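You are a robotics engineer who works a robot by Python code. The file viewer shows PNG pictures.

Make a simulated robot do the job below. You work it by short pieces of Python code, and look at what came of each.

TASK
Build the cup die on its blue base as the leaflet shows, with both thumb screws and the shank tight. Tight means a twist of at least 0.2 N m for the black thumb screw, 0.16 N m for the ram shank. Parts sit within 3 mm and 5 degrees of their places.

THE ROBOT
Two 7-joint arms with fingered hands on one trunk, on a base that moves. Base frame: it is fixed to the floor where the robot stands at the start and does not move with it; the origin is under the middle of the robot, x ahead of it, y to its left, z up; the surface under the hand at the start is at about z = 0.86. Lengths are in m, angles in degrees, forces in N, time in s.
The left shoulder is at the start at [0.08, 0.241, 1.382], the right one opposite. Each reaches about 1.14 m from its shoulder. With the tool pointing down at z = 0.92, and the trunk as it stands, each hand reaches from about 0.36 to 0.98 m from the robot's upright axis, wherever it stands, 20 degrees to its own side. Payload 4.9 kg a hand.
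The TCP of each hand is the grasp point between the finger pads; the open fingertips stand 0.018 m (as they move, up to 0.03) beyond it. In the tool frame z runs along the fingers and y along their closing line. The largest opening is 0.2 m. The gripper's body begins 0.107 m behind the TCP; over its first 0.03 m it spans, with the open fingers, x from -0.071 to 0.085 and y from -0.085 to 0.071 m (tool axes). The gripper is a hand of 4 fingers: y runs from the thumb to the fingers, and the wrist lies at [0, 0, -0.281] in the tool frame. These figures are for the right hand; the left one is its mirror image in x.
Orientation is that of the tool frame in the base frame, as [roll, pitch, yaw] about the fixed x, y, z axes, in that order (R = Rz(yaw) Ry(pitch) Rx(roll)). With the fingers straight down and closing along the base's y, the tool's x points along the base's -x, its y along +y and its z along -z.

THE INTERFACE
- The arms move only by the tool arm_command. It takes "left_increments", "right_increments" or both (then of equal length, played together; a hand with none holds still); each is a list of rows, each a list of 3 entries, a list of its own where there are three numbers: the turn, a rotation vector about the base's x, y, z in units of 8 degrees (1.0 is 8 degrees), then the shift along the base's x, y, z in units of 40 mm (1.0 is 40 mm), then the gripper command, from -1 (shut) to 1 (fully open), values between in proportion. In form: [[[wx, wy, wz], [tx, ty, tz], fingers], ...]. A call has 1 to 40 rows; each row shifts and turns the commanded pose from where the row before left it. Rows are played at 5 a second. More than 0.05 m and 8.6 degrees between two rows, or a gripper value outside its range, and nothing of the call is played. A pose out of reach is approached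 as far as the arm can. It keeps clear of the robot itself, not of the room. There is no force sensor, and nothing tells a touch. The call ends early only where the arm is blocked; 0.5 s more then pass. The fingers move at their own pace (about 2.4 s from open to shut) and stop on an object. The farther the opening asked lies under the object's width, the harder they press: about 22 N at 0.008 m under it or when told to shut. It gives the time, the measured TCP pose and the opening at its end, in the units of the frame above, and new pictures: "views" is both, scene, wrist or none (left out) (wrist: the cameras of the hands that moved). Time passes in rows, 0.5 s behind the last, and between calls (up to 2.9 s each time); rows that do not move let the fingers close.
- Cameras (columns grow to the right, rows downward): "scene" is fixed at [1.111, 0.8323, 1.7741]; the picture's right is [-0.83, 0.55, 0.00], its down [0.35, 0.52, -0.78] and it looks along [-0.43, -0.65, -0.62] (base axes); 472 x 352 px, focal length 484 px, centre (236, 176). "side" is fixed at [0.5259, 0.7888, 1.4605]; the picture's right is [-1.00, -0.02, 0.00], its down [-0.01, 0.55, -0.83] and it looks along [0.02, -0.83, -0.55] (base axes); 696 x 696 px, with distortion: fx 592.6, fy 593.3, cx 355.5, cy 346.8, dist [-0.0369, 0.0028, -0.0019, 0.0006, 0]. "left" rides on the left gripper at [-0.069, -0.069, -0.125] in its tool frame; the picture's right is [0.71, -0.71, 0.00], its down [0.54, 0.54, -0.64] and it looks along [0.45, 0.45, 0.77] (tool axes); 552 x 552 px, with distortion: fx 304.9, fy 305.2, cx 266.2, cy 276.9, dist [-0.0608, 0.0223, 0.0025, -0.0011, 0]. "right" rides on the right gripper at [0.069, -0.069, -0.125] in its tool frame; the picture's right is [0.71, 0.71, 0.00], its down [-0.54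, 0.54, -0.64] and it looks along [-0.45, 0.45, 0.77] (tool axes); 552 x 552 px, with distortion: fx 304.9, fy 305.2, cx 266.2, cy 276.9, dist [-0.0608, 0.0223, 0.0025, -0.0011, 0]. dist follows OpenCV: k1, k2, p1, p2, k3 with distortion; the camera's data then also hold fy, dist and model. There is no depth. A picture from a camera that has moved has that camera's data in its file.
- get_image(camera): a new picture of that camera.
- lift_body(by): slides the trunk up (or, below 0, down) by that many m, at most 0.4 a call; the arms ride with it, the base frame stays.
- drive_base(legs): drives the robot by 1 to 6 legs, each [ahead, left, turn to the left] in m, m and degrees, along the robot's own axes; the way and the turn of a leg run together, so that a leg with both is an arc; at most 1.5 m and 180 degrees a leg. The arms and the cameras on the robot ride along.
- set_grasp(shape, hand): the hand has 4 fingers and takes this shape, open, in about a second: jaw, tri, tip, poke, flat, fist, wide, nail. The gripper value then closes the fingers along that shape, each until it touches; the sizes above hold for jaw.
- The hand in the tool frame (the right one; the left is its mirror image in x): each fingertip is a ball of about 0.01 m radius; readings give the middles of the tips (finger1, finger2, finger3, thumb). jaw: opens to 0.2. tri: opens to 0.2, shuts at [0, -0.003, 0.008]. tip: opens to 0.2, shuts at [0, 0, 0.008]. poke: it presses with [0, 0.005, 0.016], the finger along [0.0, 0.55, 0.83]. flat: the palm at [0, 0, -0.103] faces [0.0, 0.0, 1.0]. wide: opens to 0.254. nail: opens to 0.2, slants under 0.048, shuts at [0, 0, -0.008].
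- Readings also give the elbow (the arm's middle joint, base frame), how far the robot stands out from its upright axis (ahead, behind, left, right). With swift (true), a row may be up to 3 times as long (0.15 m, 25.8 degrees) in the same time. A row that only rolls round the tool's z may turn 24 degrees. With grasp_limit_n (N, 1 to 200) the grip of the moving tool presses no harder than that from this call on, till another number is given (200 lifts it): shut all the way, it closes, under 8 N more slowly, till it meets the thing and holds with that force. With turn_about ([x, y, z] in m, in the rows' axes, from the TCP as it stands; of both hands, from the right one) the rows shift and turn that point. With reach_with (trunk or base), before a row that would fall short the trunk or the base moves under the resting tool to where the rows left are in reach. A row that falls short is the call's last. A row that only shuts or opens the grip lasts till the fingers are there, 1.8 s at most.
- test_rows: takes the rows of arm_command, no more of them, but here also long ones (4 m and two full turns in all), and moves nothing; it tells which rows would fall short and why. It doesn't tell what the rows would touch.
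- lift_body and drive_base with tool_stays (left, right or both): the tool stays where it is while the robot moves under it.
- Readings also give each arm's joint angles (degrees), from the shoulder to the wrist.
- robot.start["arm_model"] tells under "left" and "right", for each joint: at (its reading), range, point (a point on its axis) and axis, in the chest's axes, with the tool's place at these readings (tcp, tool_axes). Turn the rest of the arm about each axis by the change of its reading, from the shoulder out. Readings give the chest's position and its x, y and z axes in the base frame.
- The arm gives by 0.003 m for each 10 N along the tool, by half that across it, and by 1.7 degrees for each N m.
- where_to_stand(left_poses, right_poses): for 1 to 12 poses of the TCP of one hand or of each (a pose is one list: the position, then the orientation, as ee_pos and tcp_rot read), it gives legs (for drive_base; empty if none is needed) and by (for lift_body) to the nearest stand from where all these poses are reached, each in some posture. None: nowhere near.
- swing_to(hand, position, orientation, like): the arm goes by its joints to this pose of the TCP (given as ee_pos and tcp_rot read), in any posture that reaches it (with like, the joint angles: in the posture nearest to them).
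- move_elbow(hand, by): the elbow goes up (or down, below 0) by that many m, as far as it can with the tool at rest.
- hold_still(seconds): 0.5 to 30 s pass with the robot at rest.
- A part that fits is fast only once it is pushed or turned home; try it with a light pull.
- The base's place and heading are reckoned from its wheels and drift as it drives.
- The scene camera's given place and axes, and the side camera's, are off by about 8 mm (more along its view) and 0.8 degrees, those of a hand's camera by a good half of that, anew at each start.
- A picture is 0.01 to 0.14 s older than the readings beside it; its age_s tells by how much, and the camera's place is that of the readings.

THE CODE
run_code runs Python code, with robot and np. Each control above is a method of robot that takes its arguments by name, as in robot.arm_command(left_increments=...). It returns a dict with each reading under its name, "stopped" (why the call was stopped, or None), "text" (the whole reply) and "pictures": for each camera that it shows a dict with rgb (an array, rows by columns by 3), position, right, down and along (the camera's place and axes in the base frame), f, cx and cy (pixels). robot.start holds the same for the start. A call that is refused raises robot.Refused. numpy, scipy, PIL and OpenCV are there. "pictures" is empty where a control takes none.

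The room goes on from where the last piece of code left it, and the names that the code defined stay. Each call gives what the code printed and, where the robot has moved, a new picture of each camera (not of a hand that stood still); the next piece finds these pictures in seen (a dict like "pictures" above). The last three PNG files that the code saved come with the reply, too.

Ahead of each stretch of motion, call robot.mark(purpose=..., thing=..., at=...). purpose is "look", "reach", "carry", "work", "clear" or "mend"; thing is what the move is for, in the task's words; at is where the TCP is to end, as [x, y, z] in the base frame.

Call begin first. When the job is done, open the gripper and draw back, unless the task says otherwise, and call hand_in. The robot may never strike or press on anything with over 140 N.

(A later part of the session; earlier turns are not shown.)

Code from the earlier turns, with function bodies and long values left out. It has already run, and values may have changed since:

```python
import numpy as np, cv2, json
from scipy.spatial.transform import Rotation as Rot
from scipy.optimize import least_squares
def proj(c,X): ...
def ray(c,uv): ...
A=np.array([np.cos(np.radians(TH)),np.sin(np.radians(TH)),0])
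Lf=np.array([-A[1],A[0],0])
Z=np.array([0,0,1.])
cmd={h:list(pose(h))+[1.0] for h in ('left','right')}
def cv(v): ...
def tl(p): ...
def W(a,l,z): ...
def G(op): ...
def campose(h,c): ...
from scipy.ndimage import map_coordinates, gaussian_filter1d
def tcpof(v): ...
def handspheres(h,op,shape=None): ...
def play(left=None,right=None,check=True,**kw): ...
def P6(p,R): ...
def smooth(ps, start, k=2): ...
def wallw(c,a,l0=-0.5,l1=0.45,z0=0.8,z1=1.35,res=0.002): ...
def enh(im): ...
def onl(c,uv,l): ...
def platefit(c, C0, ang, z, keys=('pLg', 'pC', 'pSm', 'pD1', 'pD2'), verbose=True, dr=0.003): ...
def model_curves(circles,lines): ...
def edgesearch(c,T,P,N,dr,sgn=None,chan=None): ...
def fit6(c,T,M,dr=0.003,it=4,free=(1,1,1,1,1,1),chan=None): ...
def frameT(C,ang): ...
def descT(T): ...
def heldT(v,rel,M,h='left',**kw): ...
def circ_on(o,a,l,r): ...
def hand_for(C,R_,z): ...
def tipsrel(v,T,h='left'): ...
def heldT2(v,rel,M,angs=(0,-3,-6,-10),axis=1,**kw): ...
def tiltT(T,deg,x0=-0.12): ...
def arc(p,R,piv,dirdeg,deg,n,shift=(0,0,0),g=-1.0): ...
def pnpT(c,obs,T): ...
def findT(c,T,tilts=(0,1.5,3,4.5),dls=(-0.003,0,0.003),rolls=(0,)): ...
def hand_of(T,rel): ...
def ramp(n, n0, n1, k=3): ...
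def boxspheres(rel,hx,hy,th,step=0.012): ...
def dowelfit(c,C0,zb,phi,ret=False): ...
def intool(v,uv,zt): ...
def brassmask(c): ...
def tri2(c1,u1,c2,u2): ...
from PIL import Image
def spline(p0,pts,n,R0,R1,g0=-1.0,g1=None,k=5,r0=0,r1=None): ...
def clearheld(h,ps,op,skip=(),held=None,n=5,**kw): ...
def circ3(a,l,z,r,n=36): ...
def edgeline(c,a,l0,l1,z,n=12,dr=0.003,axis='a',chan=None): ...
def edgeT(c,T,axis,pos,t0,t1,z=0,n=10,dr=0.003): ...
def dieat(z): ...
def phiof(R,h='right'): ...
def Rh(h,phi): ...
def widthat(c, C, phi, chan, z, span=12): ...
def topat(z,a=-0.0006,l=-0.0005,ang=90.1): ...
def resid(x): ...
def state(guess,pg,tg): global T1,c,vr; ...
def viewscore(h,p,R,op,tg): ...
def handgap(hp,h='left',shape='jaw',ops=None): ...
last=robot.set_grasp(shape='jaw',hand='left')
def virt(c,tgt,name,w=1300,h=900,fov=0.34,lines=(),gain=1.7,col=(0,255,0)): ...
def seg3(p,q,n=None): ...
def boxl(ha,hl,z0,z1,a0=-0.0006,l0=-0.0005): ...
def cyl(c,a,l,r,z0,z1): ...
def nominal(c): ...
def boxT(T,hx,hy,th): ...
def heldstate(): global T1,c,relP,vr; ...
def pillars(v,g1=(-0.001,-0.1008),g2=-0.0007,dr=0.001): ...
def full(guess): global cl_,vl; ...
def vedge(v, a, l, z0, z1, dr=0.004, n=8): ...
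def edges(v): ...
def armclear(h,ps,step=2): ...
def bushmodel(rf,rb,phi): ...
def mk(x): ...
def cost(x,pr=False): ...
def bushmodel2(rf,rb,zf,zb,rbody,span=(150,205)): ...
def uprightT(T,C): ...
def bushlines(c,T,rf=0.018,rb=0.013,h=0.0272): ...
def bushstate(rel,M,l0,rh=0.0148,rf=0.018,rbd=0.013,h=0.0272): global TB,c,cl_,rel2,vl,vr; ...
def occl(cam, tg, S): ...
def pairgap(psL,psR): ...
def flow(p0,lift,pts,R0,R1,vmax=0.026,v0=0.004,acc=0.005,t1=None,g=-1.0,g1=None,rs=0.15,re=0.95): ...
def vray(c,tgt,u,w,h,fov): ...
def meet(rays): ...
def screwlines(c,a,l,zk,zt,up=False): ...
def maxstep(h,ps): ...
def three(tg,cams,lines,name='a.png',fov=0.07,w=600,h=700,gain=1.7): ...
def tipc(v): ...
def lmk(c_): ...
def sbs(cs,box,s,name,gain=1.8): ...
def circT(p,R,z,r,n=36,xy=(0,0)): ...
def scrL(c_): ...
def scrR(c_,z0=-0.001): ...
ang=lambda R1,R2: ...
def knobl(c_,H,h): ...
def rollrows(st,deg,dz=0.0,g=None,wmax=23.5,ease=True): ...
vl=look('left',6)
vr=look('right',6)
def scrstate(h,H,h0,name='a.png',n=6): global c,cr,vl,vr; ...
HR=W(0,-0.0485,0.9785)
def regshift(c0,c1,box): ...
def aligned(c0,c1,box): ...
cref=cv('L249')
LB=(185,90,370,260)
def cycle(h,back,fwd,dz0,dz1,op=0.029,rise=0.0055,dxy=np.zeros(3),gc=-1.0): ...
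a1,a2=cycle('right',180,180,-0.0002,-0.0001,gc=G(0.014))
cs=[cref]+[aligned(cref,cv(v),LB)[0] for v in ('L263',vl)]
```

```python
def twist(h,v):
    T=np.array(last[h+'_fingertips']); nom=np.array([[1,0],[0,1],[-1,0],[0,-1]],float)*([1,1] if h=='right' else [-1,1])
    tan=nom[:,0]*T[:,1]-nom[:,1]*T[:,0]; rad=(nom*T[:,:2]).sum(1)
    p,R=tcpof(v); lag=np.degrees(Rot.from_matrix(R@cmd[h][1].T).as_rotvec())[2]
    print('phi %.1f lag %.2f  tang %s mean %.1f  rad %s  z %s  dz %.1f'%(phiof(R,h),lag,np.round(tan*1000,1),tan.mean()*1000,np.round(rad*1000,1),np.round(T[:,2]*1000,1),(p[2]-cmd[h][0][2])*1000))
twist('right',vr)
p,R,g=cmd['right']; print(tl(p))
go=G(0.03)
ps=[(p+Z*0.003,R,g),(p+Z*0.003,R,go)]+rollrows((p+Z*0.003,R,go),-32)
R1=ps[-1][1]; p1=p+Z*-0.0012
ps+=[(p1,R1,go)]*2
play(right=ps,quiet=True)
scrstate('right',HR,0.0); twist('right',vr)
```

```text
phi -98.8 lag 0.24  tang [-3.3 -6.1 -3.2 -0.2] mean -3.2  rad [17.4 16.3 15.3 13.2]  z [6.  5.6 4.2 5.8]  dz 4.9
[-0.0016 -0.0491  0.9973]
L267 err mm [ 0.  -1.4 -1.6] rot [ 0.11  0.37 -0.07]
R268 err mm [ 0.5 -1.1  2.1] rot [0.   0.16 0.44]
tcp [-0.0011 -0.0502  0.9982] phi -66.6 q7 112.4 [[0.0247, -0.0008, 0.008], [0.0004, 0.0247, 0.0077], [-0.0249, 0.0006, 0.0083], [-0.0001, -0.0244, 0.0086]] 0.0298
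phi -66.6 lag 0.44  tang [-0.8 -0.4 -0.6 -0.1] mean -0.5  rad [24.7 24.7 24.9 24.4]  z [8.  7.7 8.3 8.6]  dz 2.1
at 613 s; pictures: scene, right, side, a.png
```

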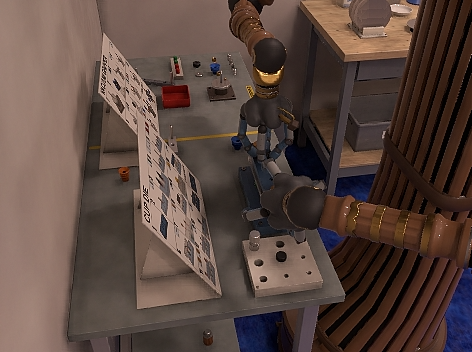

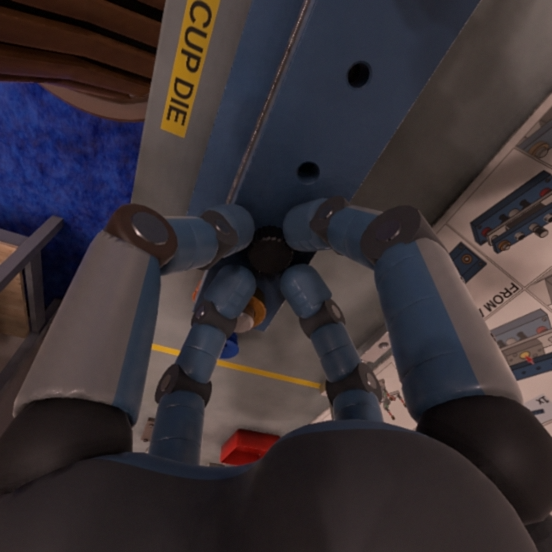

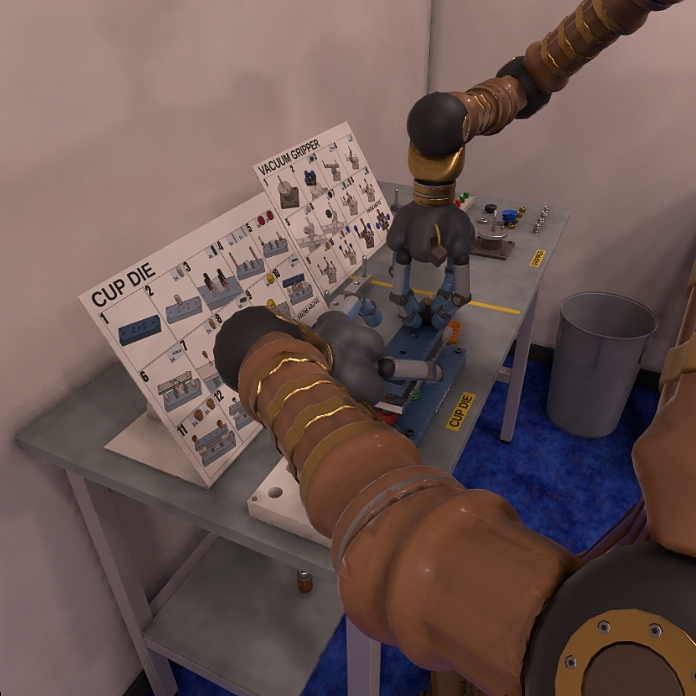

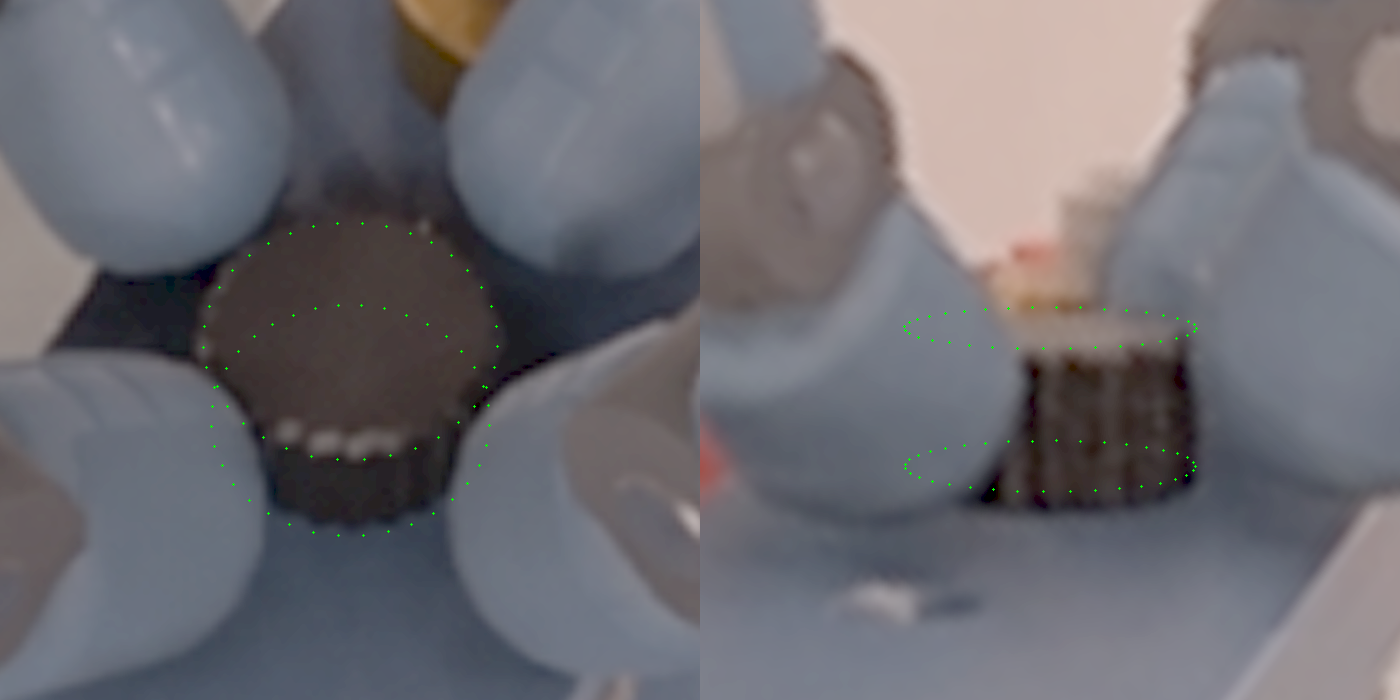

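```python
p,R,g=cmd['right']; vopen=vr
p1=p+A*0.0013+Lf*0.0006+Z*-0.0007
play(right=[(p1,R,g),(p1,R,G(0.013)),(p1,R,G(0.013)),(p1,R,G(0.013))],quiet=True,grasp_limit_n=200)
scrstate('right',HR,0.0); twist('right',vr); vT=[vr]; cT=[tuple(cmd['right'])]
```

```text
L269 err mm [ 0.2 -1.4 -1.7] rot [ 0.1   0.37 -0.08]
R270 err mm [-0.3 -0.4  1.6] rot [0.04 0.22 0.43]
tcp [-0.0006 -0.0488  0.997 ] phi -66.6 q7 112.2 [[0.02, 0.0007, 0.0077], [-0.0002, 0.02, 0.008], [-0.0188, 0.0015, 0.0069], [-0.0007, -0.0197, 0.0082]] 0.0204
phi -66.6 lag 0.43  tang [ 0.7  0.2 -1.5 -0.7] mean -0.3  rad [20.  20.  18.8 19.7]  z [7.7 8.  6.9 8.2]  dz 1.6
at 615 s; pictures: scene, right, side, a.png
```

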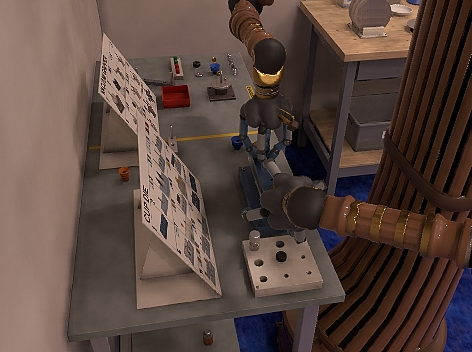

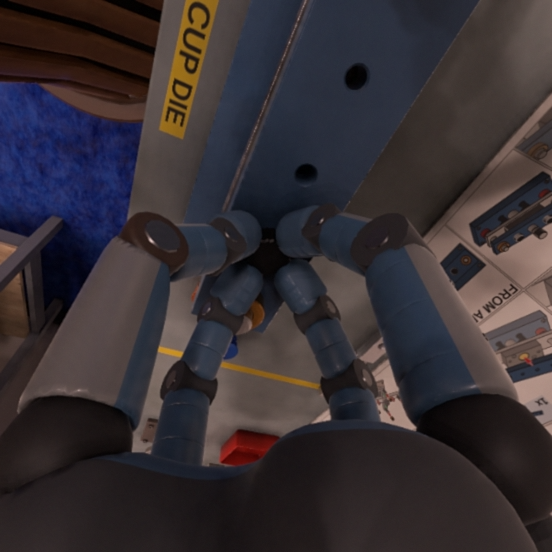

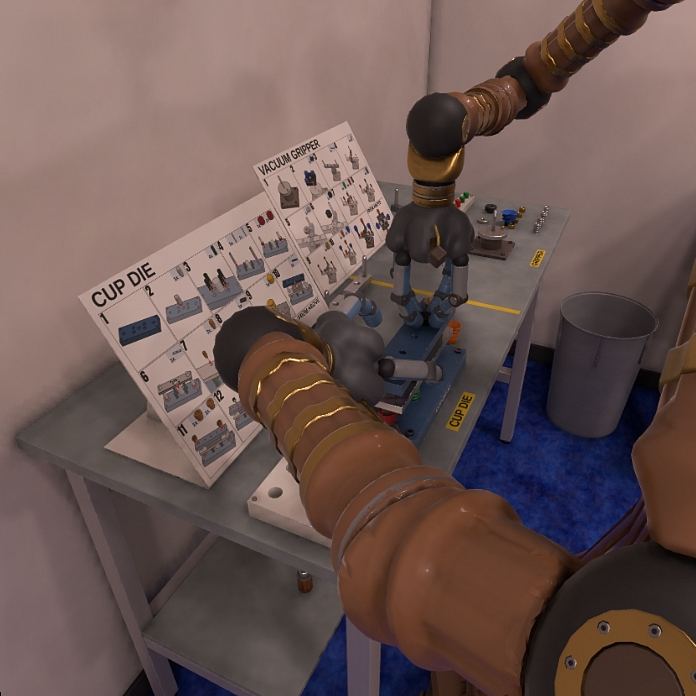

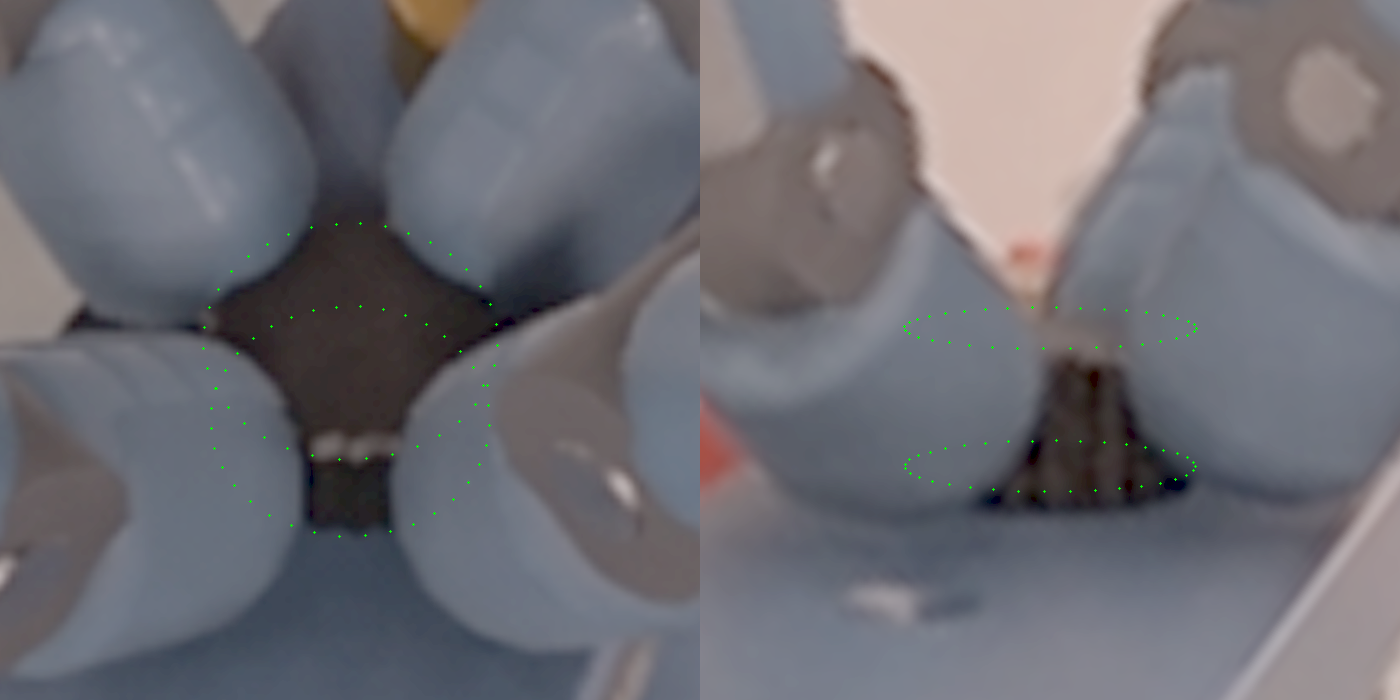

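```python
ps=rollrows(cmd['right'],14)
play(right=ps,quiet=True)
scrstate('right',HR,0.0); twist('right',vr); vT.append(vr); cT.append(tuple(cmd['right']))
sbs([cv(v) for v in vT],(235,210,305,290),8,'b.png',gain=4)
```

```text
L271 err mm [-0.  -1.6 -1.6] rot [ 0.09  0.32 -0.08]
R272 err mm [-0.1 -0.3  1.9] rot [-0.3   0.26  0.49]
tcp [-0.0004 -0.0488  0.9973] phi -80.5 q7 123.0 [[0.0201, -0.0028, 0.0072], [0.0033, 0.0191, 0.0079], [-0.0195, 0.0029, 0.0068], [-0.0007, -0.0197, 0.0082]] 0.0205
phi -80.5 lag 0.49  tang [-2.8 -3.3 -2.9 -0.7] mean -2.4  rad [20.1 19.1 19.5 19.7]  z [7.2 7.9 6.8 8.2]  dz 1.9
at 616 s; pictures: scene, right, side, a.png, b.png
```

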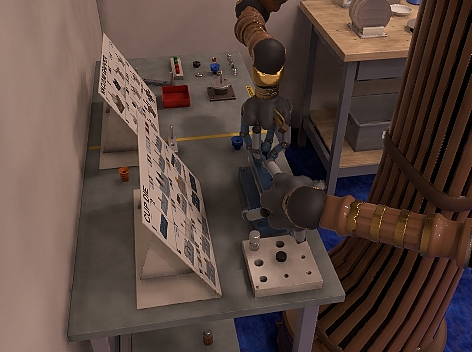

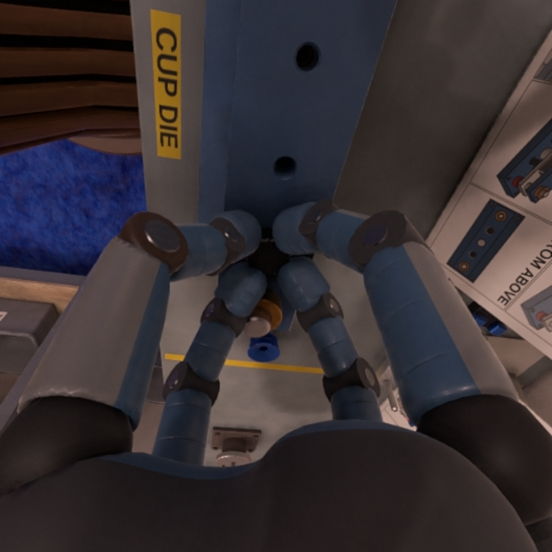

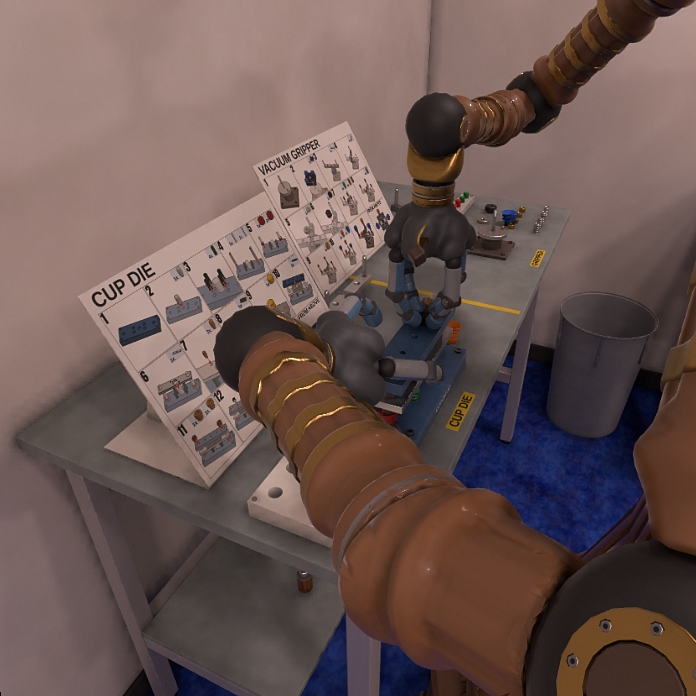

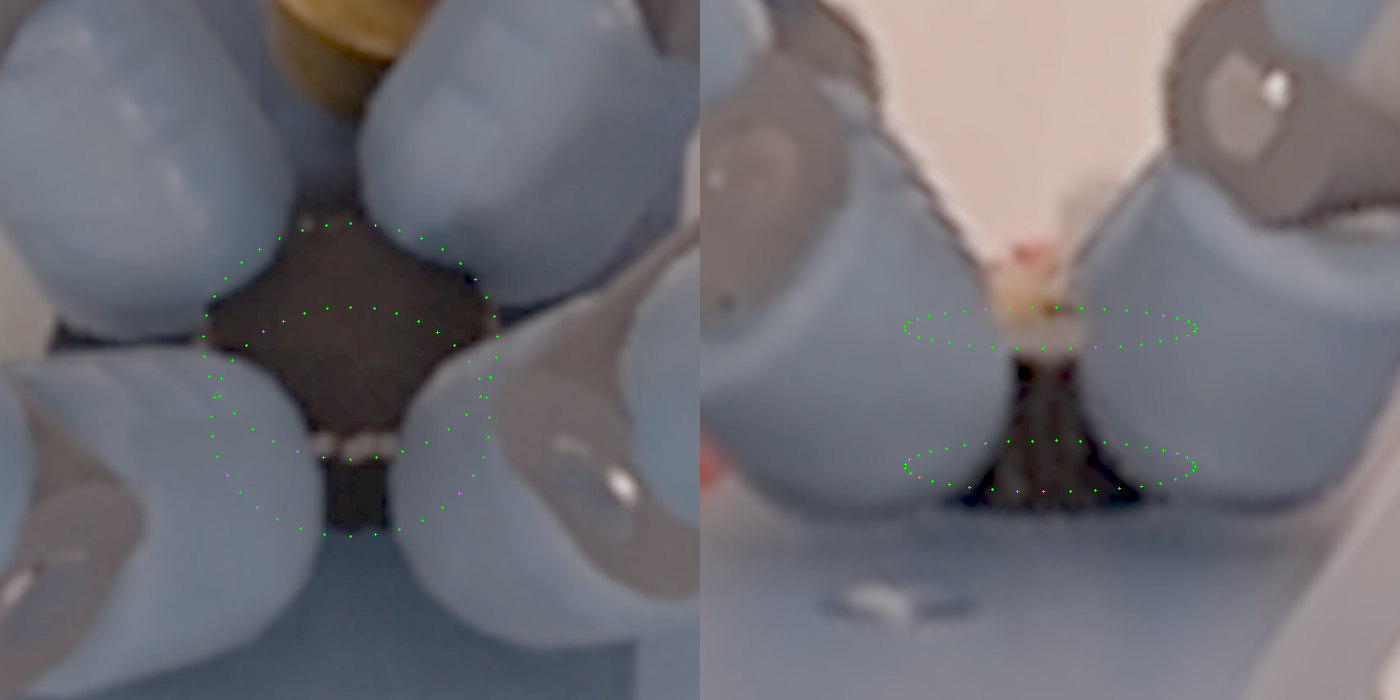

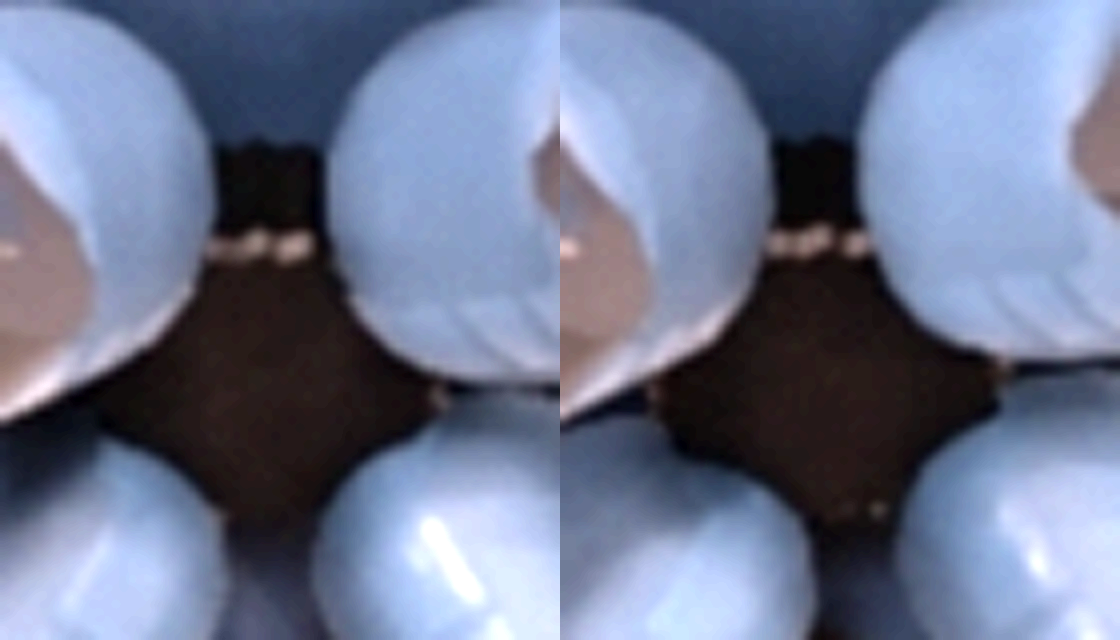

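```python
Image.fromarray(np.hstack([np.clip(cv(v)['rgb']*2.0,0,255).astype(np.uint8) for v in vT])).save('a.png')
```

```text
at 616 s; pictures: a.png
```

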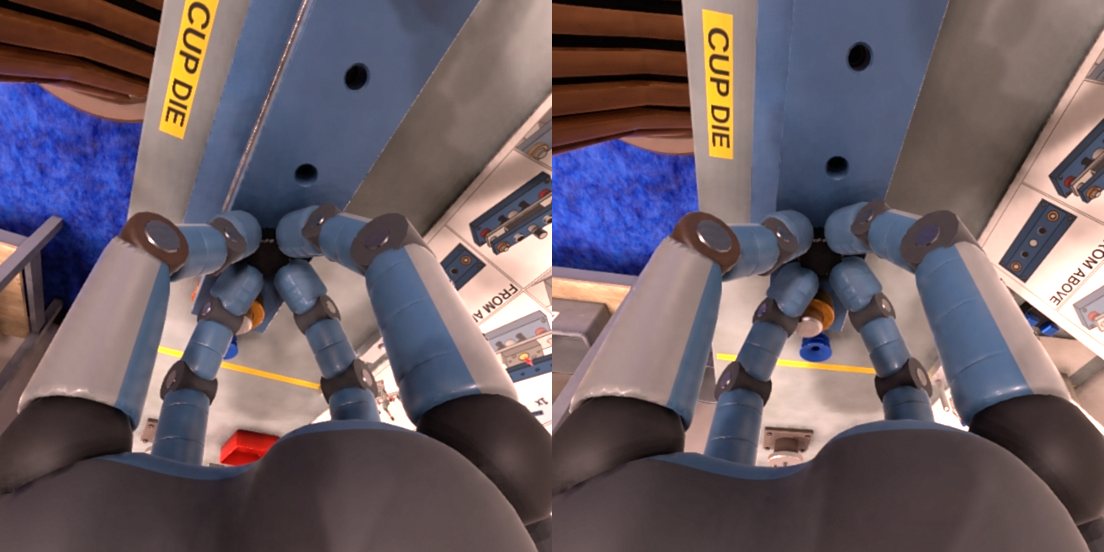

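```python
def handmask(h,c_,op=0.022):
    p,R=campose(h,c_); S=handspheres(h,op); m=np.zeros((552,552),np.uint8)
    for s in S[:-7]:
        X=p+R@s[:3]; d=(X-c_['position'])@c_['along']
        if d<0.02: continue
        u=proj(c_,X)
        if np.abs(u).max()<2000: cv2.circle(m,(int(u[0]),int(u[1])),int(305*(s[3]+0.004)/d*1.15),255,-1)
    m[410:]=255; return m
def patches(h,c_):
    g=cv2.cvtColor(c_['rgb'],cv2.COLOR_RGB2GRAY); m=255-cv2.dilate(handmask(h,c_),np.ones((25,25),np.uint8)); m[:14]=0; m[:,:14]=0; m[:,-14:]=0
    out=[]; rgb=cv2.blur(c_['rgb'].astype(float),(15,15))
    pts=[x[0] for x in cv2.goodFeaturesToTrack(g,300,0.01,10,mask=m,blockSize=7)]
    pts+=[np.array([x,y],float) for x in range(20,540,16) for y in range(20,400,16) if m[y,x] and rgb[y,x,2]>2.0*rgb[y,x,0]]
    for u in pts:
        d=ray(c_,u); o=c_['position']; col=rgb[int(u[1]),int(u[0])]
        e1=np.array([0.323-0.171,1.123-0.8613]); e1/=np.linalg.norm(e1); E1=A*e1[0]+Z*e1[1]; n=np.cross(E1,Lf)
        t=((W(0.17,0,0.8613)-o)@n)/(d@n); X=o+d*t; x=tl(X)
        if t>0 and 0.875<x[2]<1.11 and -0.1<x[1]<0.3: out.append((X,E1,Lf,t/305*0.8,'leaf')); continue
        if t>0 and 0.875<x[2]<1.11 and -0.635<x[1]<-0.232: out.append((X,E1,Lf,t/305*0.8,'leaf')); continue
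        if d[2]>-0.1: continue
        t=(0.8613-o[2])/d[2]; X=o+d*t; x=tl(X)
        if -0.098<x[0]<-0.068 and -0.05<x[1]<0.09 and col[0]>1.3*col[2]: out.append((X,A,Lf,t/305*0.8,'label')); continue
        if x[0]<-0.125 and col[2]>2.0*col[0]: t=-o[2]/d[2]; out.append((o+d*t,A,Lf,t/305*0.8,'floor'))
    return out
def relpose(h,c1,c2,it=2,show_=False):
    P=patches(h,c1); g1=c1['rgb'].astype(np.float32).mean(2); g2=c2['rgb'].astype(np.float32).mean(2); m2=cv2.dilate(handmask(h,c2),np.ones((21,21),np.uint8))
    gx,gy=np.meshgrid(np.arange(-12,13),np.arange(-12,13)); e=np.zeros(6); p2,R2=campose(h,c2)
    def moved(e):
        d=dict(c2); Q=Rot.from_rotvec(e[3:]).as_matrix(); d['position']=p2+Q@(c2['position']-p2)+e[:3]
        for k in ('right','down','along'): d[k]=Q@c2[k]
        return d
    for i in range(it):
        cc2=moved(e); Xs=[];us=[];kinds=[]
        for X,e1,e2,s,kind in P:
            Gd=X+gx[...,None]*s*e1+gy[...,None]*s*e2; u1=proj(c1,Gd); u2=proj(cc2,Gd)
            if u2.min()<2 or u2.max()>549 or u1.min()<1 or u1.max()>550 or m2[int(u2[12,12,1]),int(u2[12,12,0])]: continue
            a=cv2.remap(g1,u1.astype(np.float32),None,cv2.INTER_CUBIC); b=cv2.remap(g2,u2.astype(np.float32),None,cv2.INTER_CUBIC)
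            try: q,Wm=cv2.findTransformECC(a,b,np.eye(2,3,dtype=np.float32),cv2.MOTION_TRANSLATION,(3,40,1e-5),None,3)
            except cv2.error: continue
            if q<0.9 or np.abs(Wm[:,2]).max()>4: continue
            Xs.append(X); us.append(proj(cc2,X+Wm[0,2]*s*e1+Wm[1,2]*s*e2)); kinds.append(kind)
        Xs=np.array(Xs); us=np.array(us)
        s_=least_squares(lambda e: np.r_[(proj(moved(e),Xs)-us).ravel(),e[:3]*30],e,loss='cauchy',f_scale=0.15,x_scale=0.001); e=s_.x
    if show_: print({k:kinds.count(k) for k in set(kinds)},'res',round(float(np.median(np.abs(s_.fun))),3))
    return campose(h,moved(e))
def truelag(h,v1,v2,cm1,cm2):
    c1=cv(v1); p1,R1=campose(h,c1); p2,R2=relpose(h,c1,cv(v2),show_=True)
    rv=np.degrees(Rot.from_matrix((R2@R1.T)@(cm2[1]@cm1[1].T).T).as_rotvec())
    print(v1,v2,'true minus commanded turn',np.round(rv,3),'shift',np.round(((tl(p2)-tl(p1))-(tl(cm2[0])-tl(cm1[0])))*1000,2)); return rv[2]
truelag('right',vopen,vT[0],(cT[0][0]-A*0.0013-Lf*0.0006+Z*0.0007,cT[0][1]),cT[0])
truelag('right',vT[0],vT[1],cT[0],cT[1])
```

```text
{'leaf': 4, 'floor': 61, 'label': 14} res 0.023
R268 R270 true minus commanded turn [-0.013  0.001 -0.011] shift [-0.59  0.5  -0.28]
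{'floor': 8, 'label': 14} res 0.03
R270 R272 true minus commanded turn [-0.219  0.105  0.169] shift [ 1.17  0.23 -0.  ]
at 616 s; pictures: none, as the robot has not moved
```

```python
c1=cv(vT[0]); P=patches('right',c1); im=np.clip(c1['rgb']*2.0,0,255).astype(np.uint8).copy(); m=handmask('right',c1); im[m>0]=im[m>0]//2
for X,e1,e2,s,kind in P:
    u=proj(c1,X); cv2.circle(im,(int(u[0]),int(u[1])),2,{'leaf':(255,0,0),'floor':(0,255,0),'label':(0,0,255)}[kind],-1)
Image.fromarray(im).resize((1104,1104)).save('a.png')
```

```text
at 616 s; pictures: a.png
```

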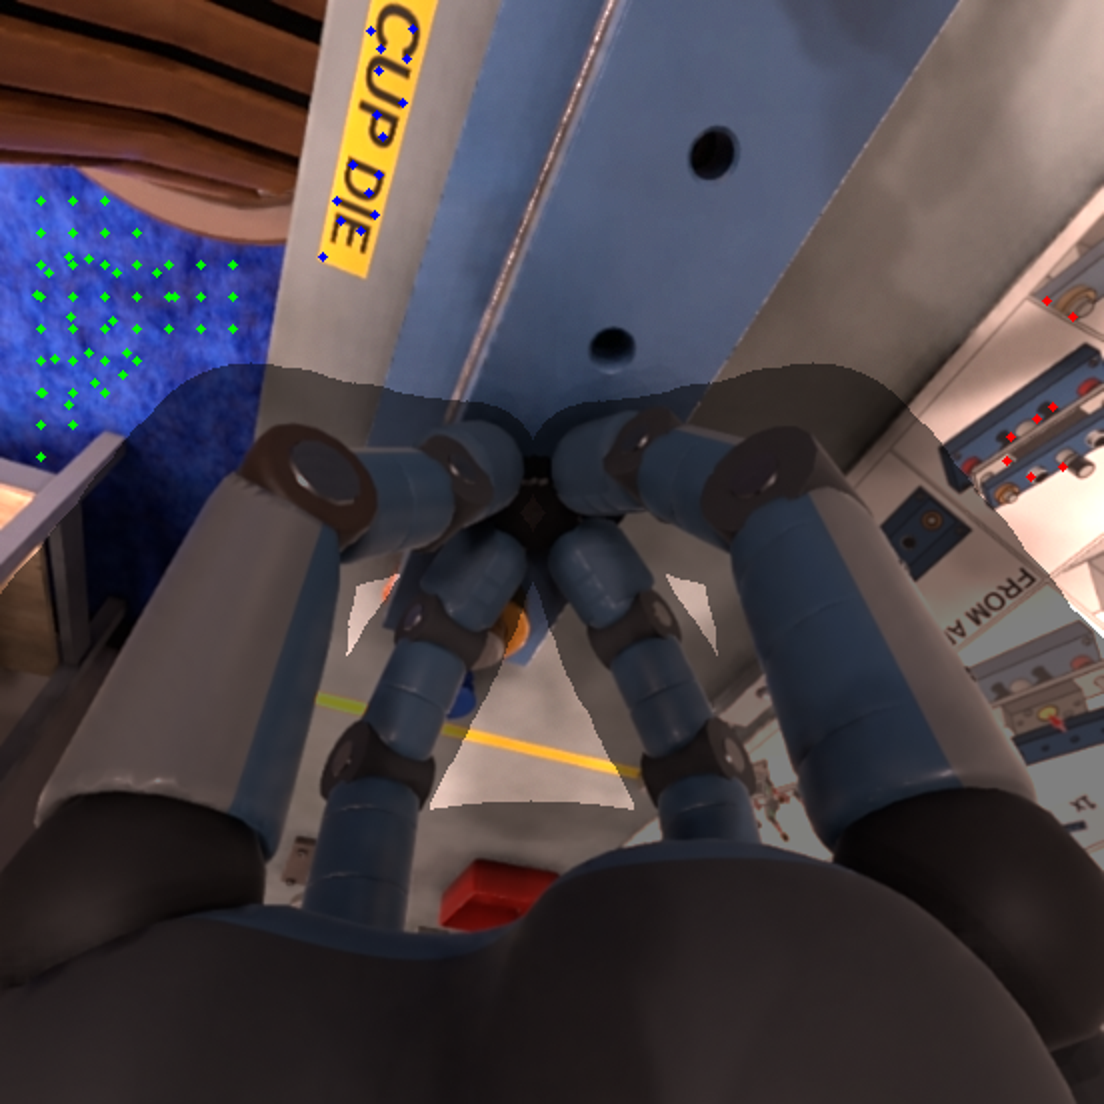

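```python
def handmask(h,c_,op=None):
    m=np.zeros((552,552),np.uint8)
    poly=np.array([(0,410),(10,395),(110,228),(130,204),(175,208),(205,212),(230,202),(262,215),(295,198),(335,196),(345,205),(402,204),(424,230),(474,315),(524,392),(552,425),(552,552),(0,552)])
    if h=='left': poly=poly+[-3,0]
    cv2.fillPoly(m,[poly.astype(np.int32)],255); return m
_patches=patches
def patches(h,c_):
    P=_patches(h,c_); m=cv2.dilate(handmask(h,c_),np.ones((21,21),np.uint8))
    for H in PLATEH:
        u=proj(c_,H)
        if 16<u[0]<536 and 16<u[1]<400 and not m[int(u[1]),int(u[0])]: P+=[(H,A,Lf,0.00065,'plate')]*2
    return P
PLATEH=[W(-0.0005,-0.002,0.9785),W(-0.001,0.045,0.9785)]
truelag('right',vopen,vT[0],(cT[0][0]-A*0.0013-Lf*0.0006+Z*0.0007,cT[0][1]),cT[0])
truelag('right',vT[0],vT[1],cT[0],cT[1]); truelag('right',vT[1],vT[0],cT[1],cT[0])
truelag('right','R262','R264',(np.zeros(3),np.eye(3)),(Z*-0.0003,np.eye(3)))
truelag('right','R258','R262',(np.zeros(3),np.eye(3)),(Z*-0.0003,np.eye(3)))
truelag('right','R264','R266',(np.zeros(3),np.eye(3)),(Z*-0.0003,np.eye(3)))
```

```text
{'plate': 4, 'leaf': 18, 'floor': 82, 'label': 14} res 0.022
R268 R270 true minus commanded turn [-0.01   0.002 -0.007] shift [-0.58  0.49 -0.25]
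{'plate': 4, 'leaf': 6, 'floor': 16, 'label': 14} res 0.043
R270 R272 true minus commanded turn [-0.201  0.113  0.189] shift [ 1.15  0.14 -0.28]
{'plate': 4, 'leaf': 8, 'floor': 8, 'label': 12} res 0.064
R272 R270 true minus commanded turn [ 0.234  0.083 -0.21 ] shift [-0.86 -0.07  0.52]
{'plate': 4, 'leaf': 11, 'floor': 25, 'label': 15} res 0.029
R262 R264 true minus commanded turn [-0.107 -0.139  0.176] shift [-0.08  0.05  0.59]
{'plate': 4, 'leaf': 12, 'floor': 29, 'label': 16} res 0.029
R258 R262 true minus commanded turn [ 0.158  0.054 -0.136] shift [-0.11  0.51  0.4 ]
{'plate': 4, 'leaf': 8, 'floor': 16, 'label': 15} res 0.048
R264 R266 true minus commanded turn [0.261 0.282 0.632] shift [-0.97 -0.49  4.5 ]
at 616 s; pictures: none, as the robot has not moved
```

```python
ps=rollrows(cmd['right'],13)
play(right=ps,quiet=True)
scrstate('right',HR,0.0); twist('right',vr); vT.append(vr); cT.append(tuple(cmd['right']))
truelag('right',vT[-2],vT[-1],cT[-2],cT[-1]); truelag('right',vT[-1],vT[-2],cT[-1],cT[-2])
sbs([cv(v) for v in vT],(235,210,305,290),8,'b.png',gain=4)
```

```text
L273 err mm [-0.  -1.4 -1.7] rot [ 0.09  0.32 -0.07]
R274 err mm [0.9 0.4 5.8] rot [-0.14  0.13  0.52]
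tcp [ 0.0005 -0.048   1.0012] phi -93.5 q7 133.2 [[0.0143, 0.0014, 0.0042], [-0.0008, 0.0137, 0.0049], [-0.0162, -0.001, 0.0052], [0.0003, -0.0127, 0.0045]] 0.021
phi -93.5 lag 0.52  tang [1.4 0.8 1.  0.3] mean 0.9  rad [14.3 13.7 16.2 12.7]  z [4.2 4.9 5.2 4.5]  dz 5.8
{'plate': 4, 'leaf': 9, 'floor': 3, 'label': 13} res 0.045
R272 R274 true minus commanded turn [ 0.048 -0.531 -0.028] shift [1.87 0.83 3.61]
{'plate': 4, 'leaf': 11, 'floor': 12, 'label': 14} res 0.042
R274 R272 true minus commanded turn [-0.094  0.447  0.051] shift [-2.07 -0.9  -3.66]
at 616 s; pictures: scene, right, side, a.png, b.png
```

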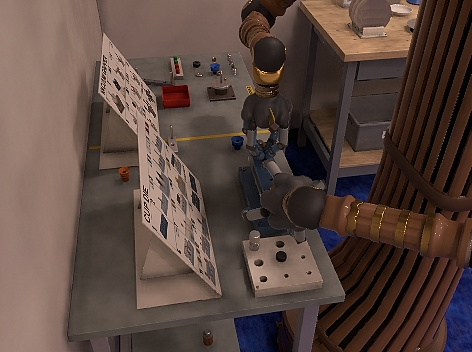

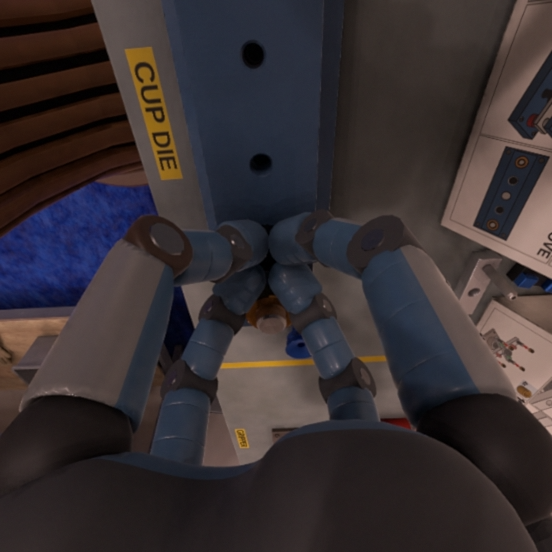

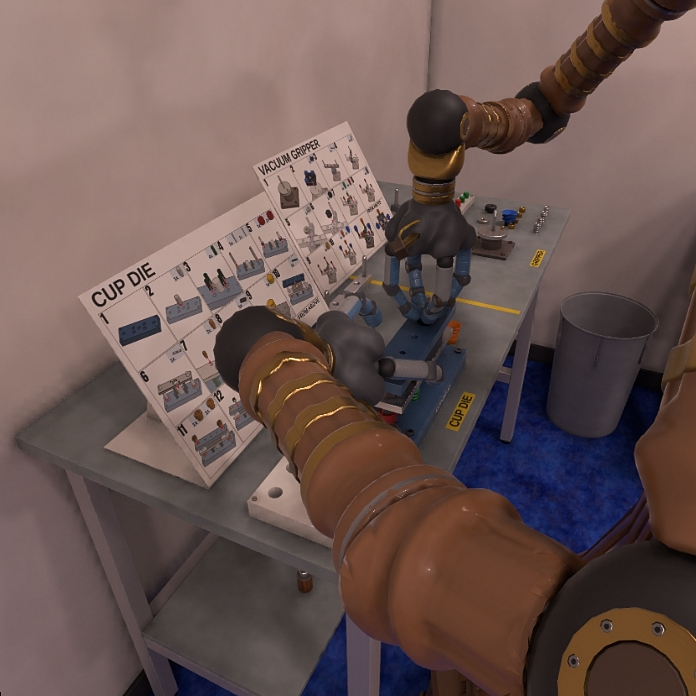

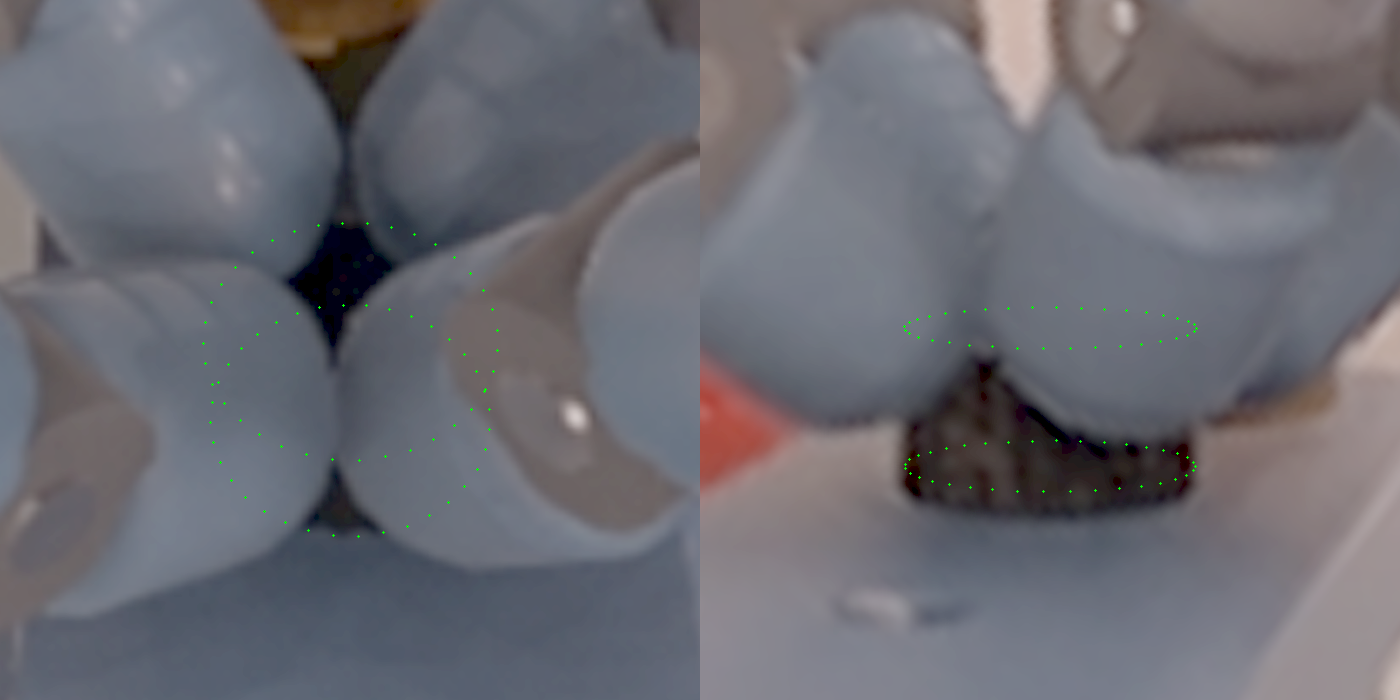

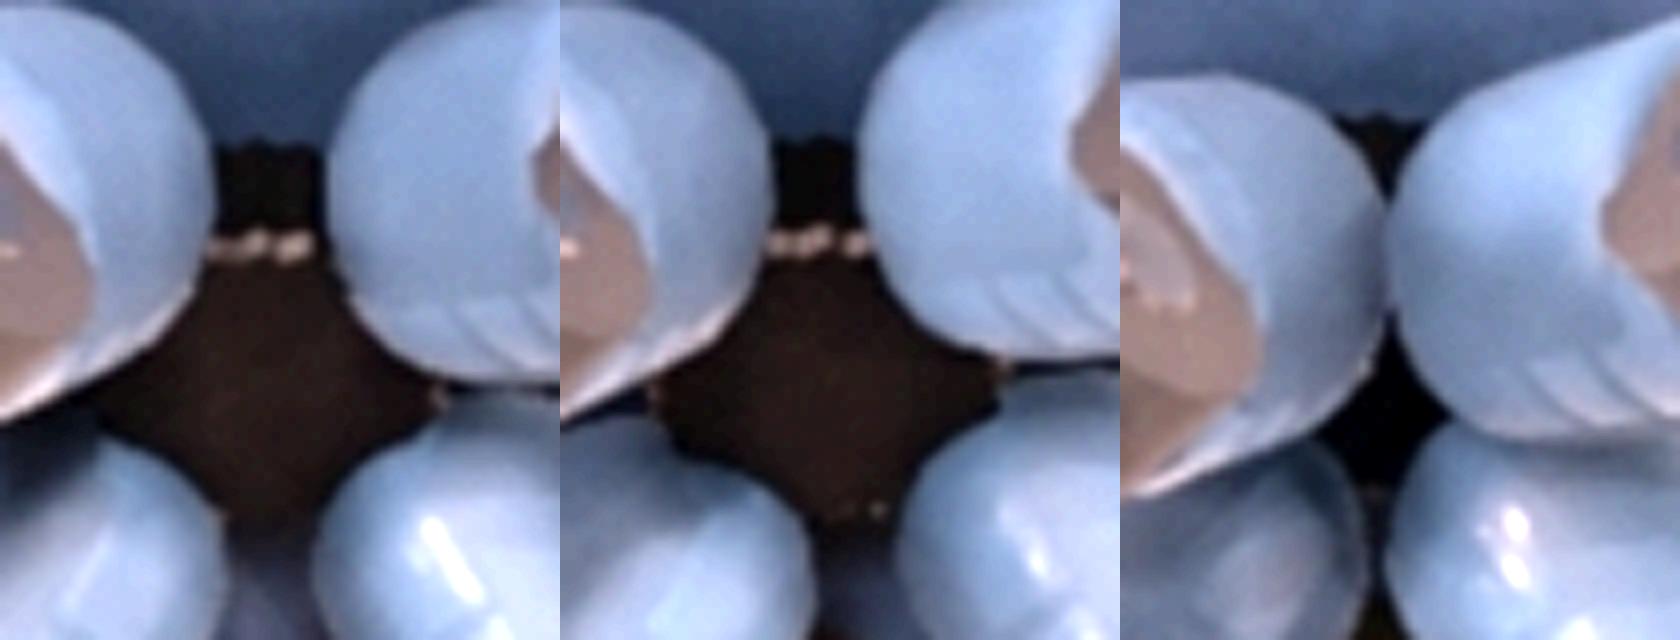

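```python
def unwrap(c_,H,z0,z1,az0,az1,r=0.0124,da=0.5):
    az=np.radians(np.arange(az0,az1,da)); zs=np.arange(z1,z0,-0.0001); a,l,z=tl(H)
    Pw=H+r*(np.cos(az)[None,:,None]*A+np.sin(az)[None,:,None]*Lf)+zs[:,None,None]*Z
    u=proj(c_,Pw).astype(np.float32); return cv2.remap(c_['rgb'].astype(np.float32),u,None,cv2.INTER_LANCZOS4),np.degrees(az)
rows_=[]
for v in ('L265','L267','L269','L271','L273'):
    ca=aligned(cref,cv(v),LB)[0]; im,az=unwrap(ca,HR,-0.002,0.013,40,165)
    g=im[85:125].mean((0,2)); g=g-gaussian_filter1d(g,20); sel=(az>70)&(az<135)
    if v in ('L269','L271'): sel=(az>88)&(az<125)
    F=(g*np.exp(-1j*np.radians(az)*24))[sel].mean(); print(v,'phase deg',round(-np.degrees(np.angle(F))/24%15,1),'amp',round(abs(F),2))
    rows_.append(np.clip(im*5,0,255).astype(np.uint8))
Image.fromarray(cv2.resize(np.vstack(rows_),None,fx=4,fy=1.3)).save('a.png')
_=[print(v,np.round(regshift(cref,cv(v),LB)[0],2).tolist()) for v in ('L265','L267','L273')]
```

```text
L265 phase deg 14.6 amp 0.65
L267 phase deg 15.0 amp 1.0
L269 phase deg 0.1 amp 0.47
L271 phase deg 14.2 amp 0.23
L273 phase deg 11.4 amp 0.67
L265 [[1.0, -0.0, 0.8199999928474426], [0.0, 1.0, -0.4099999964237213]]
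L267 [[1.0, -0.0, 0.6000000238418579], [0.0, 1.0, -0.49000000953674316]]
L273 [[1.0, -0.0, 1.2999999523162842], [0.0, 1.0, -0.8199999928474426]]
at 616 s; pictures: a.png
```

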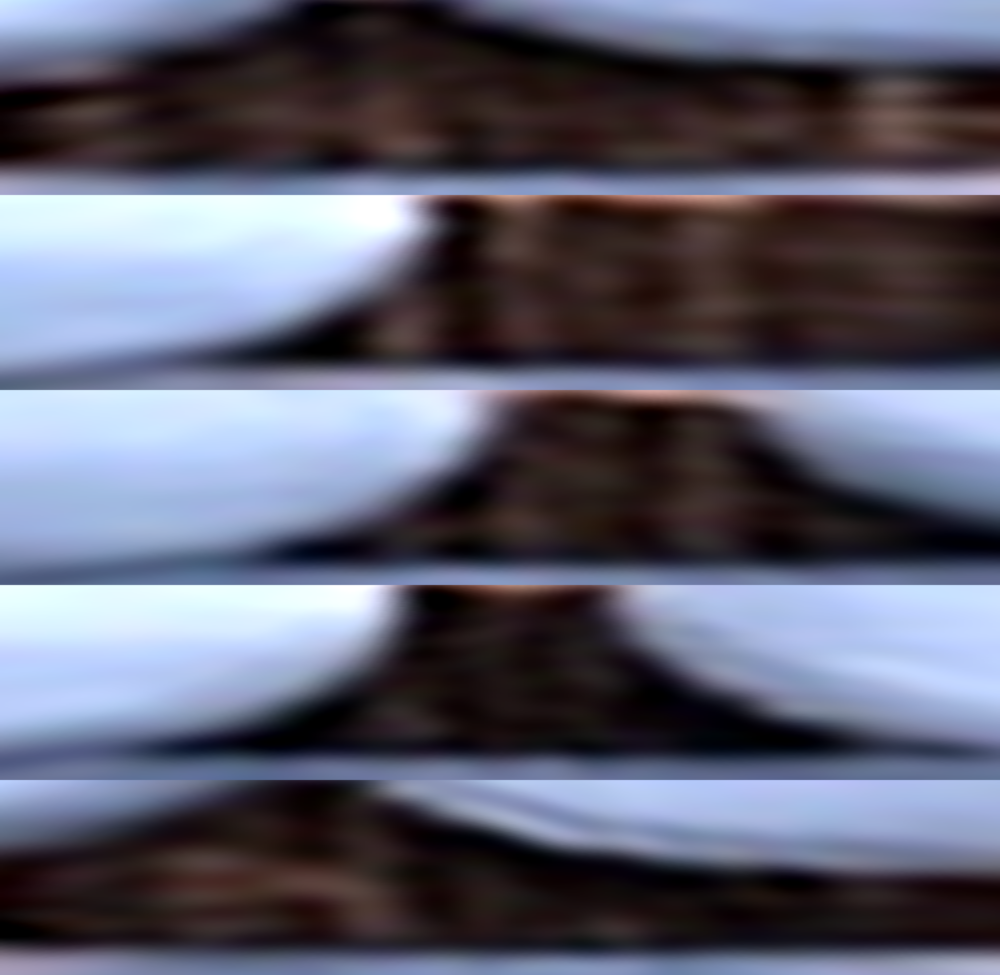

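```python
p,R,g=cmd['right']; print(tl(p))
pu=p+Z*0.014
ps=[(p+Z*0.008,R,g),(pu,R,g)]
play(right=ps,quiet=True)
scrstate('right',HR,0.0,name='b.png'); twist('right',vr); vU=vr; cU=tuple(cmd['right'])
truelag('right',vU,vT[-1],cU,cT[-1])
```

```text
[-0.0003 -0.0485  0.9954]
L275 err mm [ 0.4 -1.2 -0.7] rot [ 0.14  0.35 -0.1 ]
R276 err mm [ 0.2  1.6 -2.3] rot [-0.21  0.1   0.29]
tcp [-0.0001 -0.0468  1.0071] phi -93.7 q7 136.8 [[0.014, 0.0, 0.0043], [-0.0006, 0.013, 0.0051], [-0.0163, -0.0022, 0.0059], [0.0006, -0.0132, 0.005]] 0.0191
phi -93.7 lag 0.29  tang [0.  0.6 2.2 0.6] mean 0.8  rad [14.  13.  16.3 13.2]  z [4.3 5.1 5.9 5. ]  dz -2.3
{'plate': 4, 'leaf': 11, 'floor': 34, 'label': 16} res 0.042
R276 R274 true minus commanded turn [ 0.272 -0.239  0.248] shift [-0.16 -1.1   8.6 ]
at 617 s; pictures: scene, right, side, b.png
```

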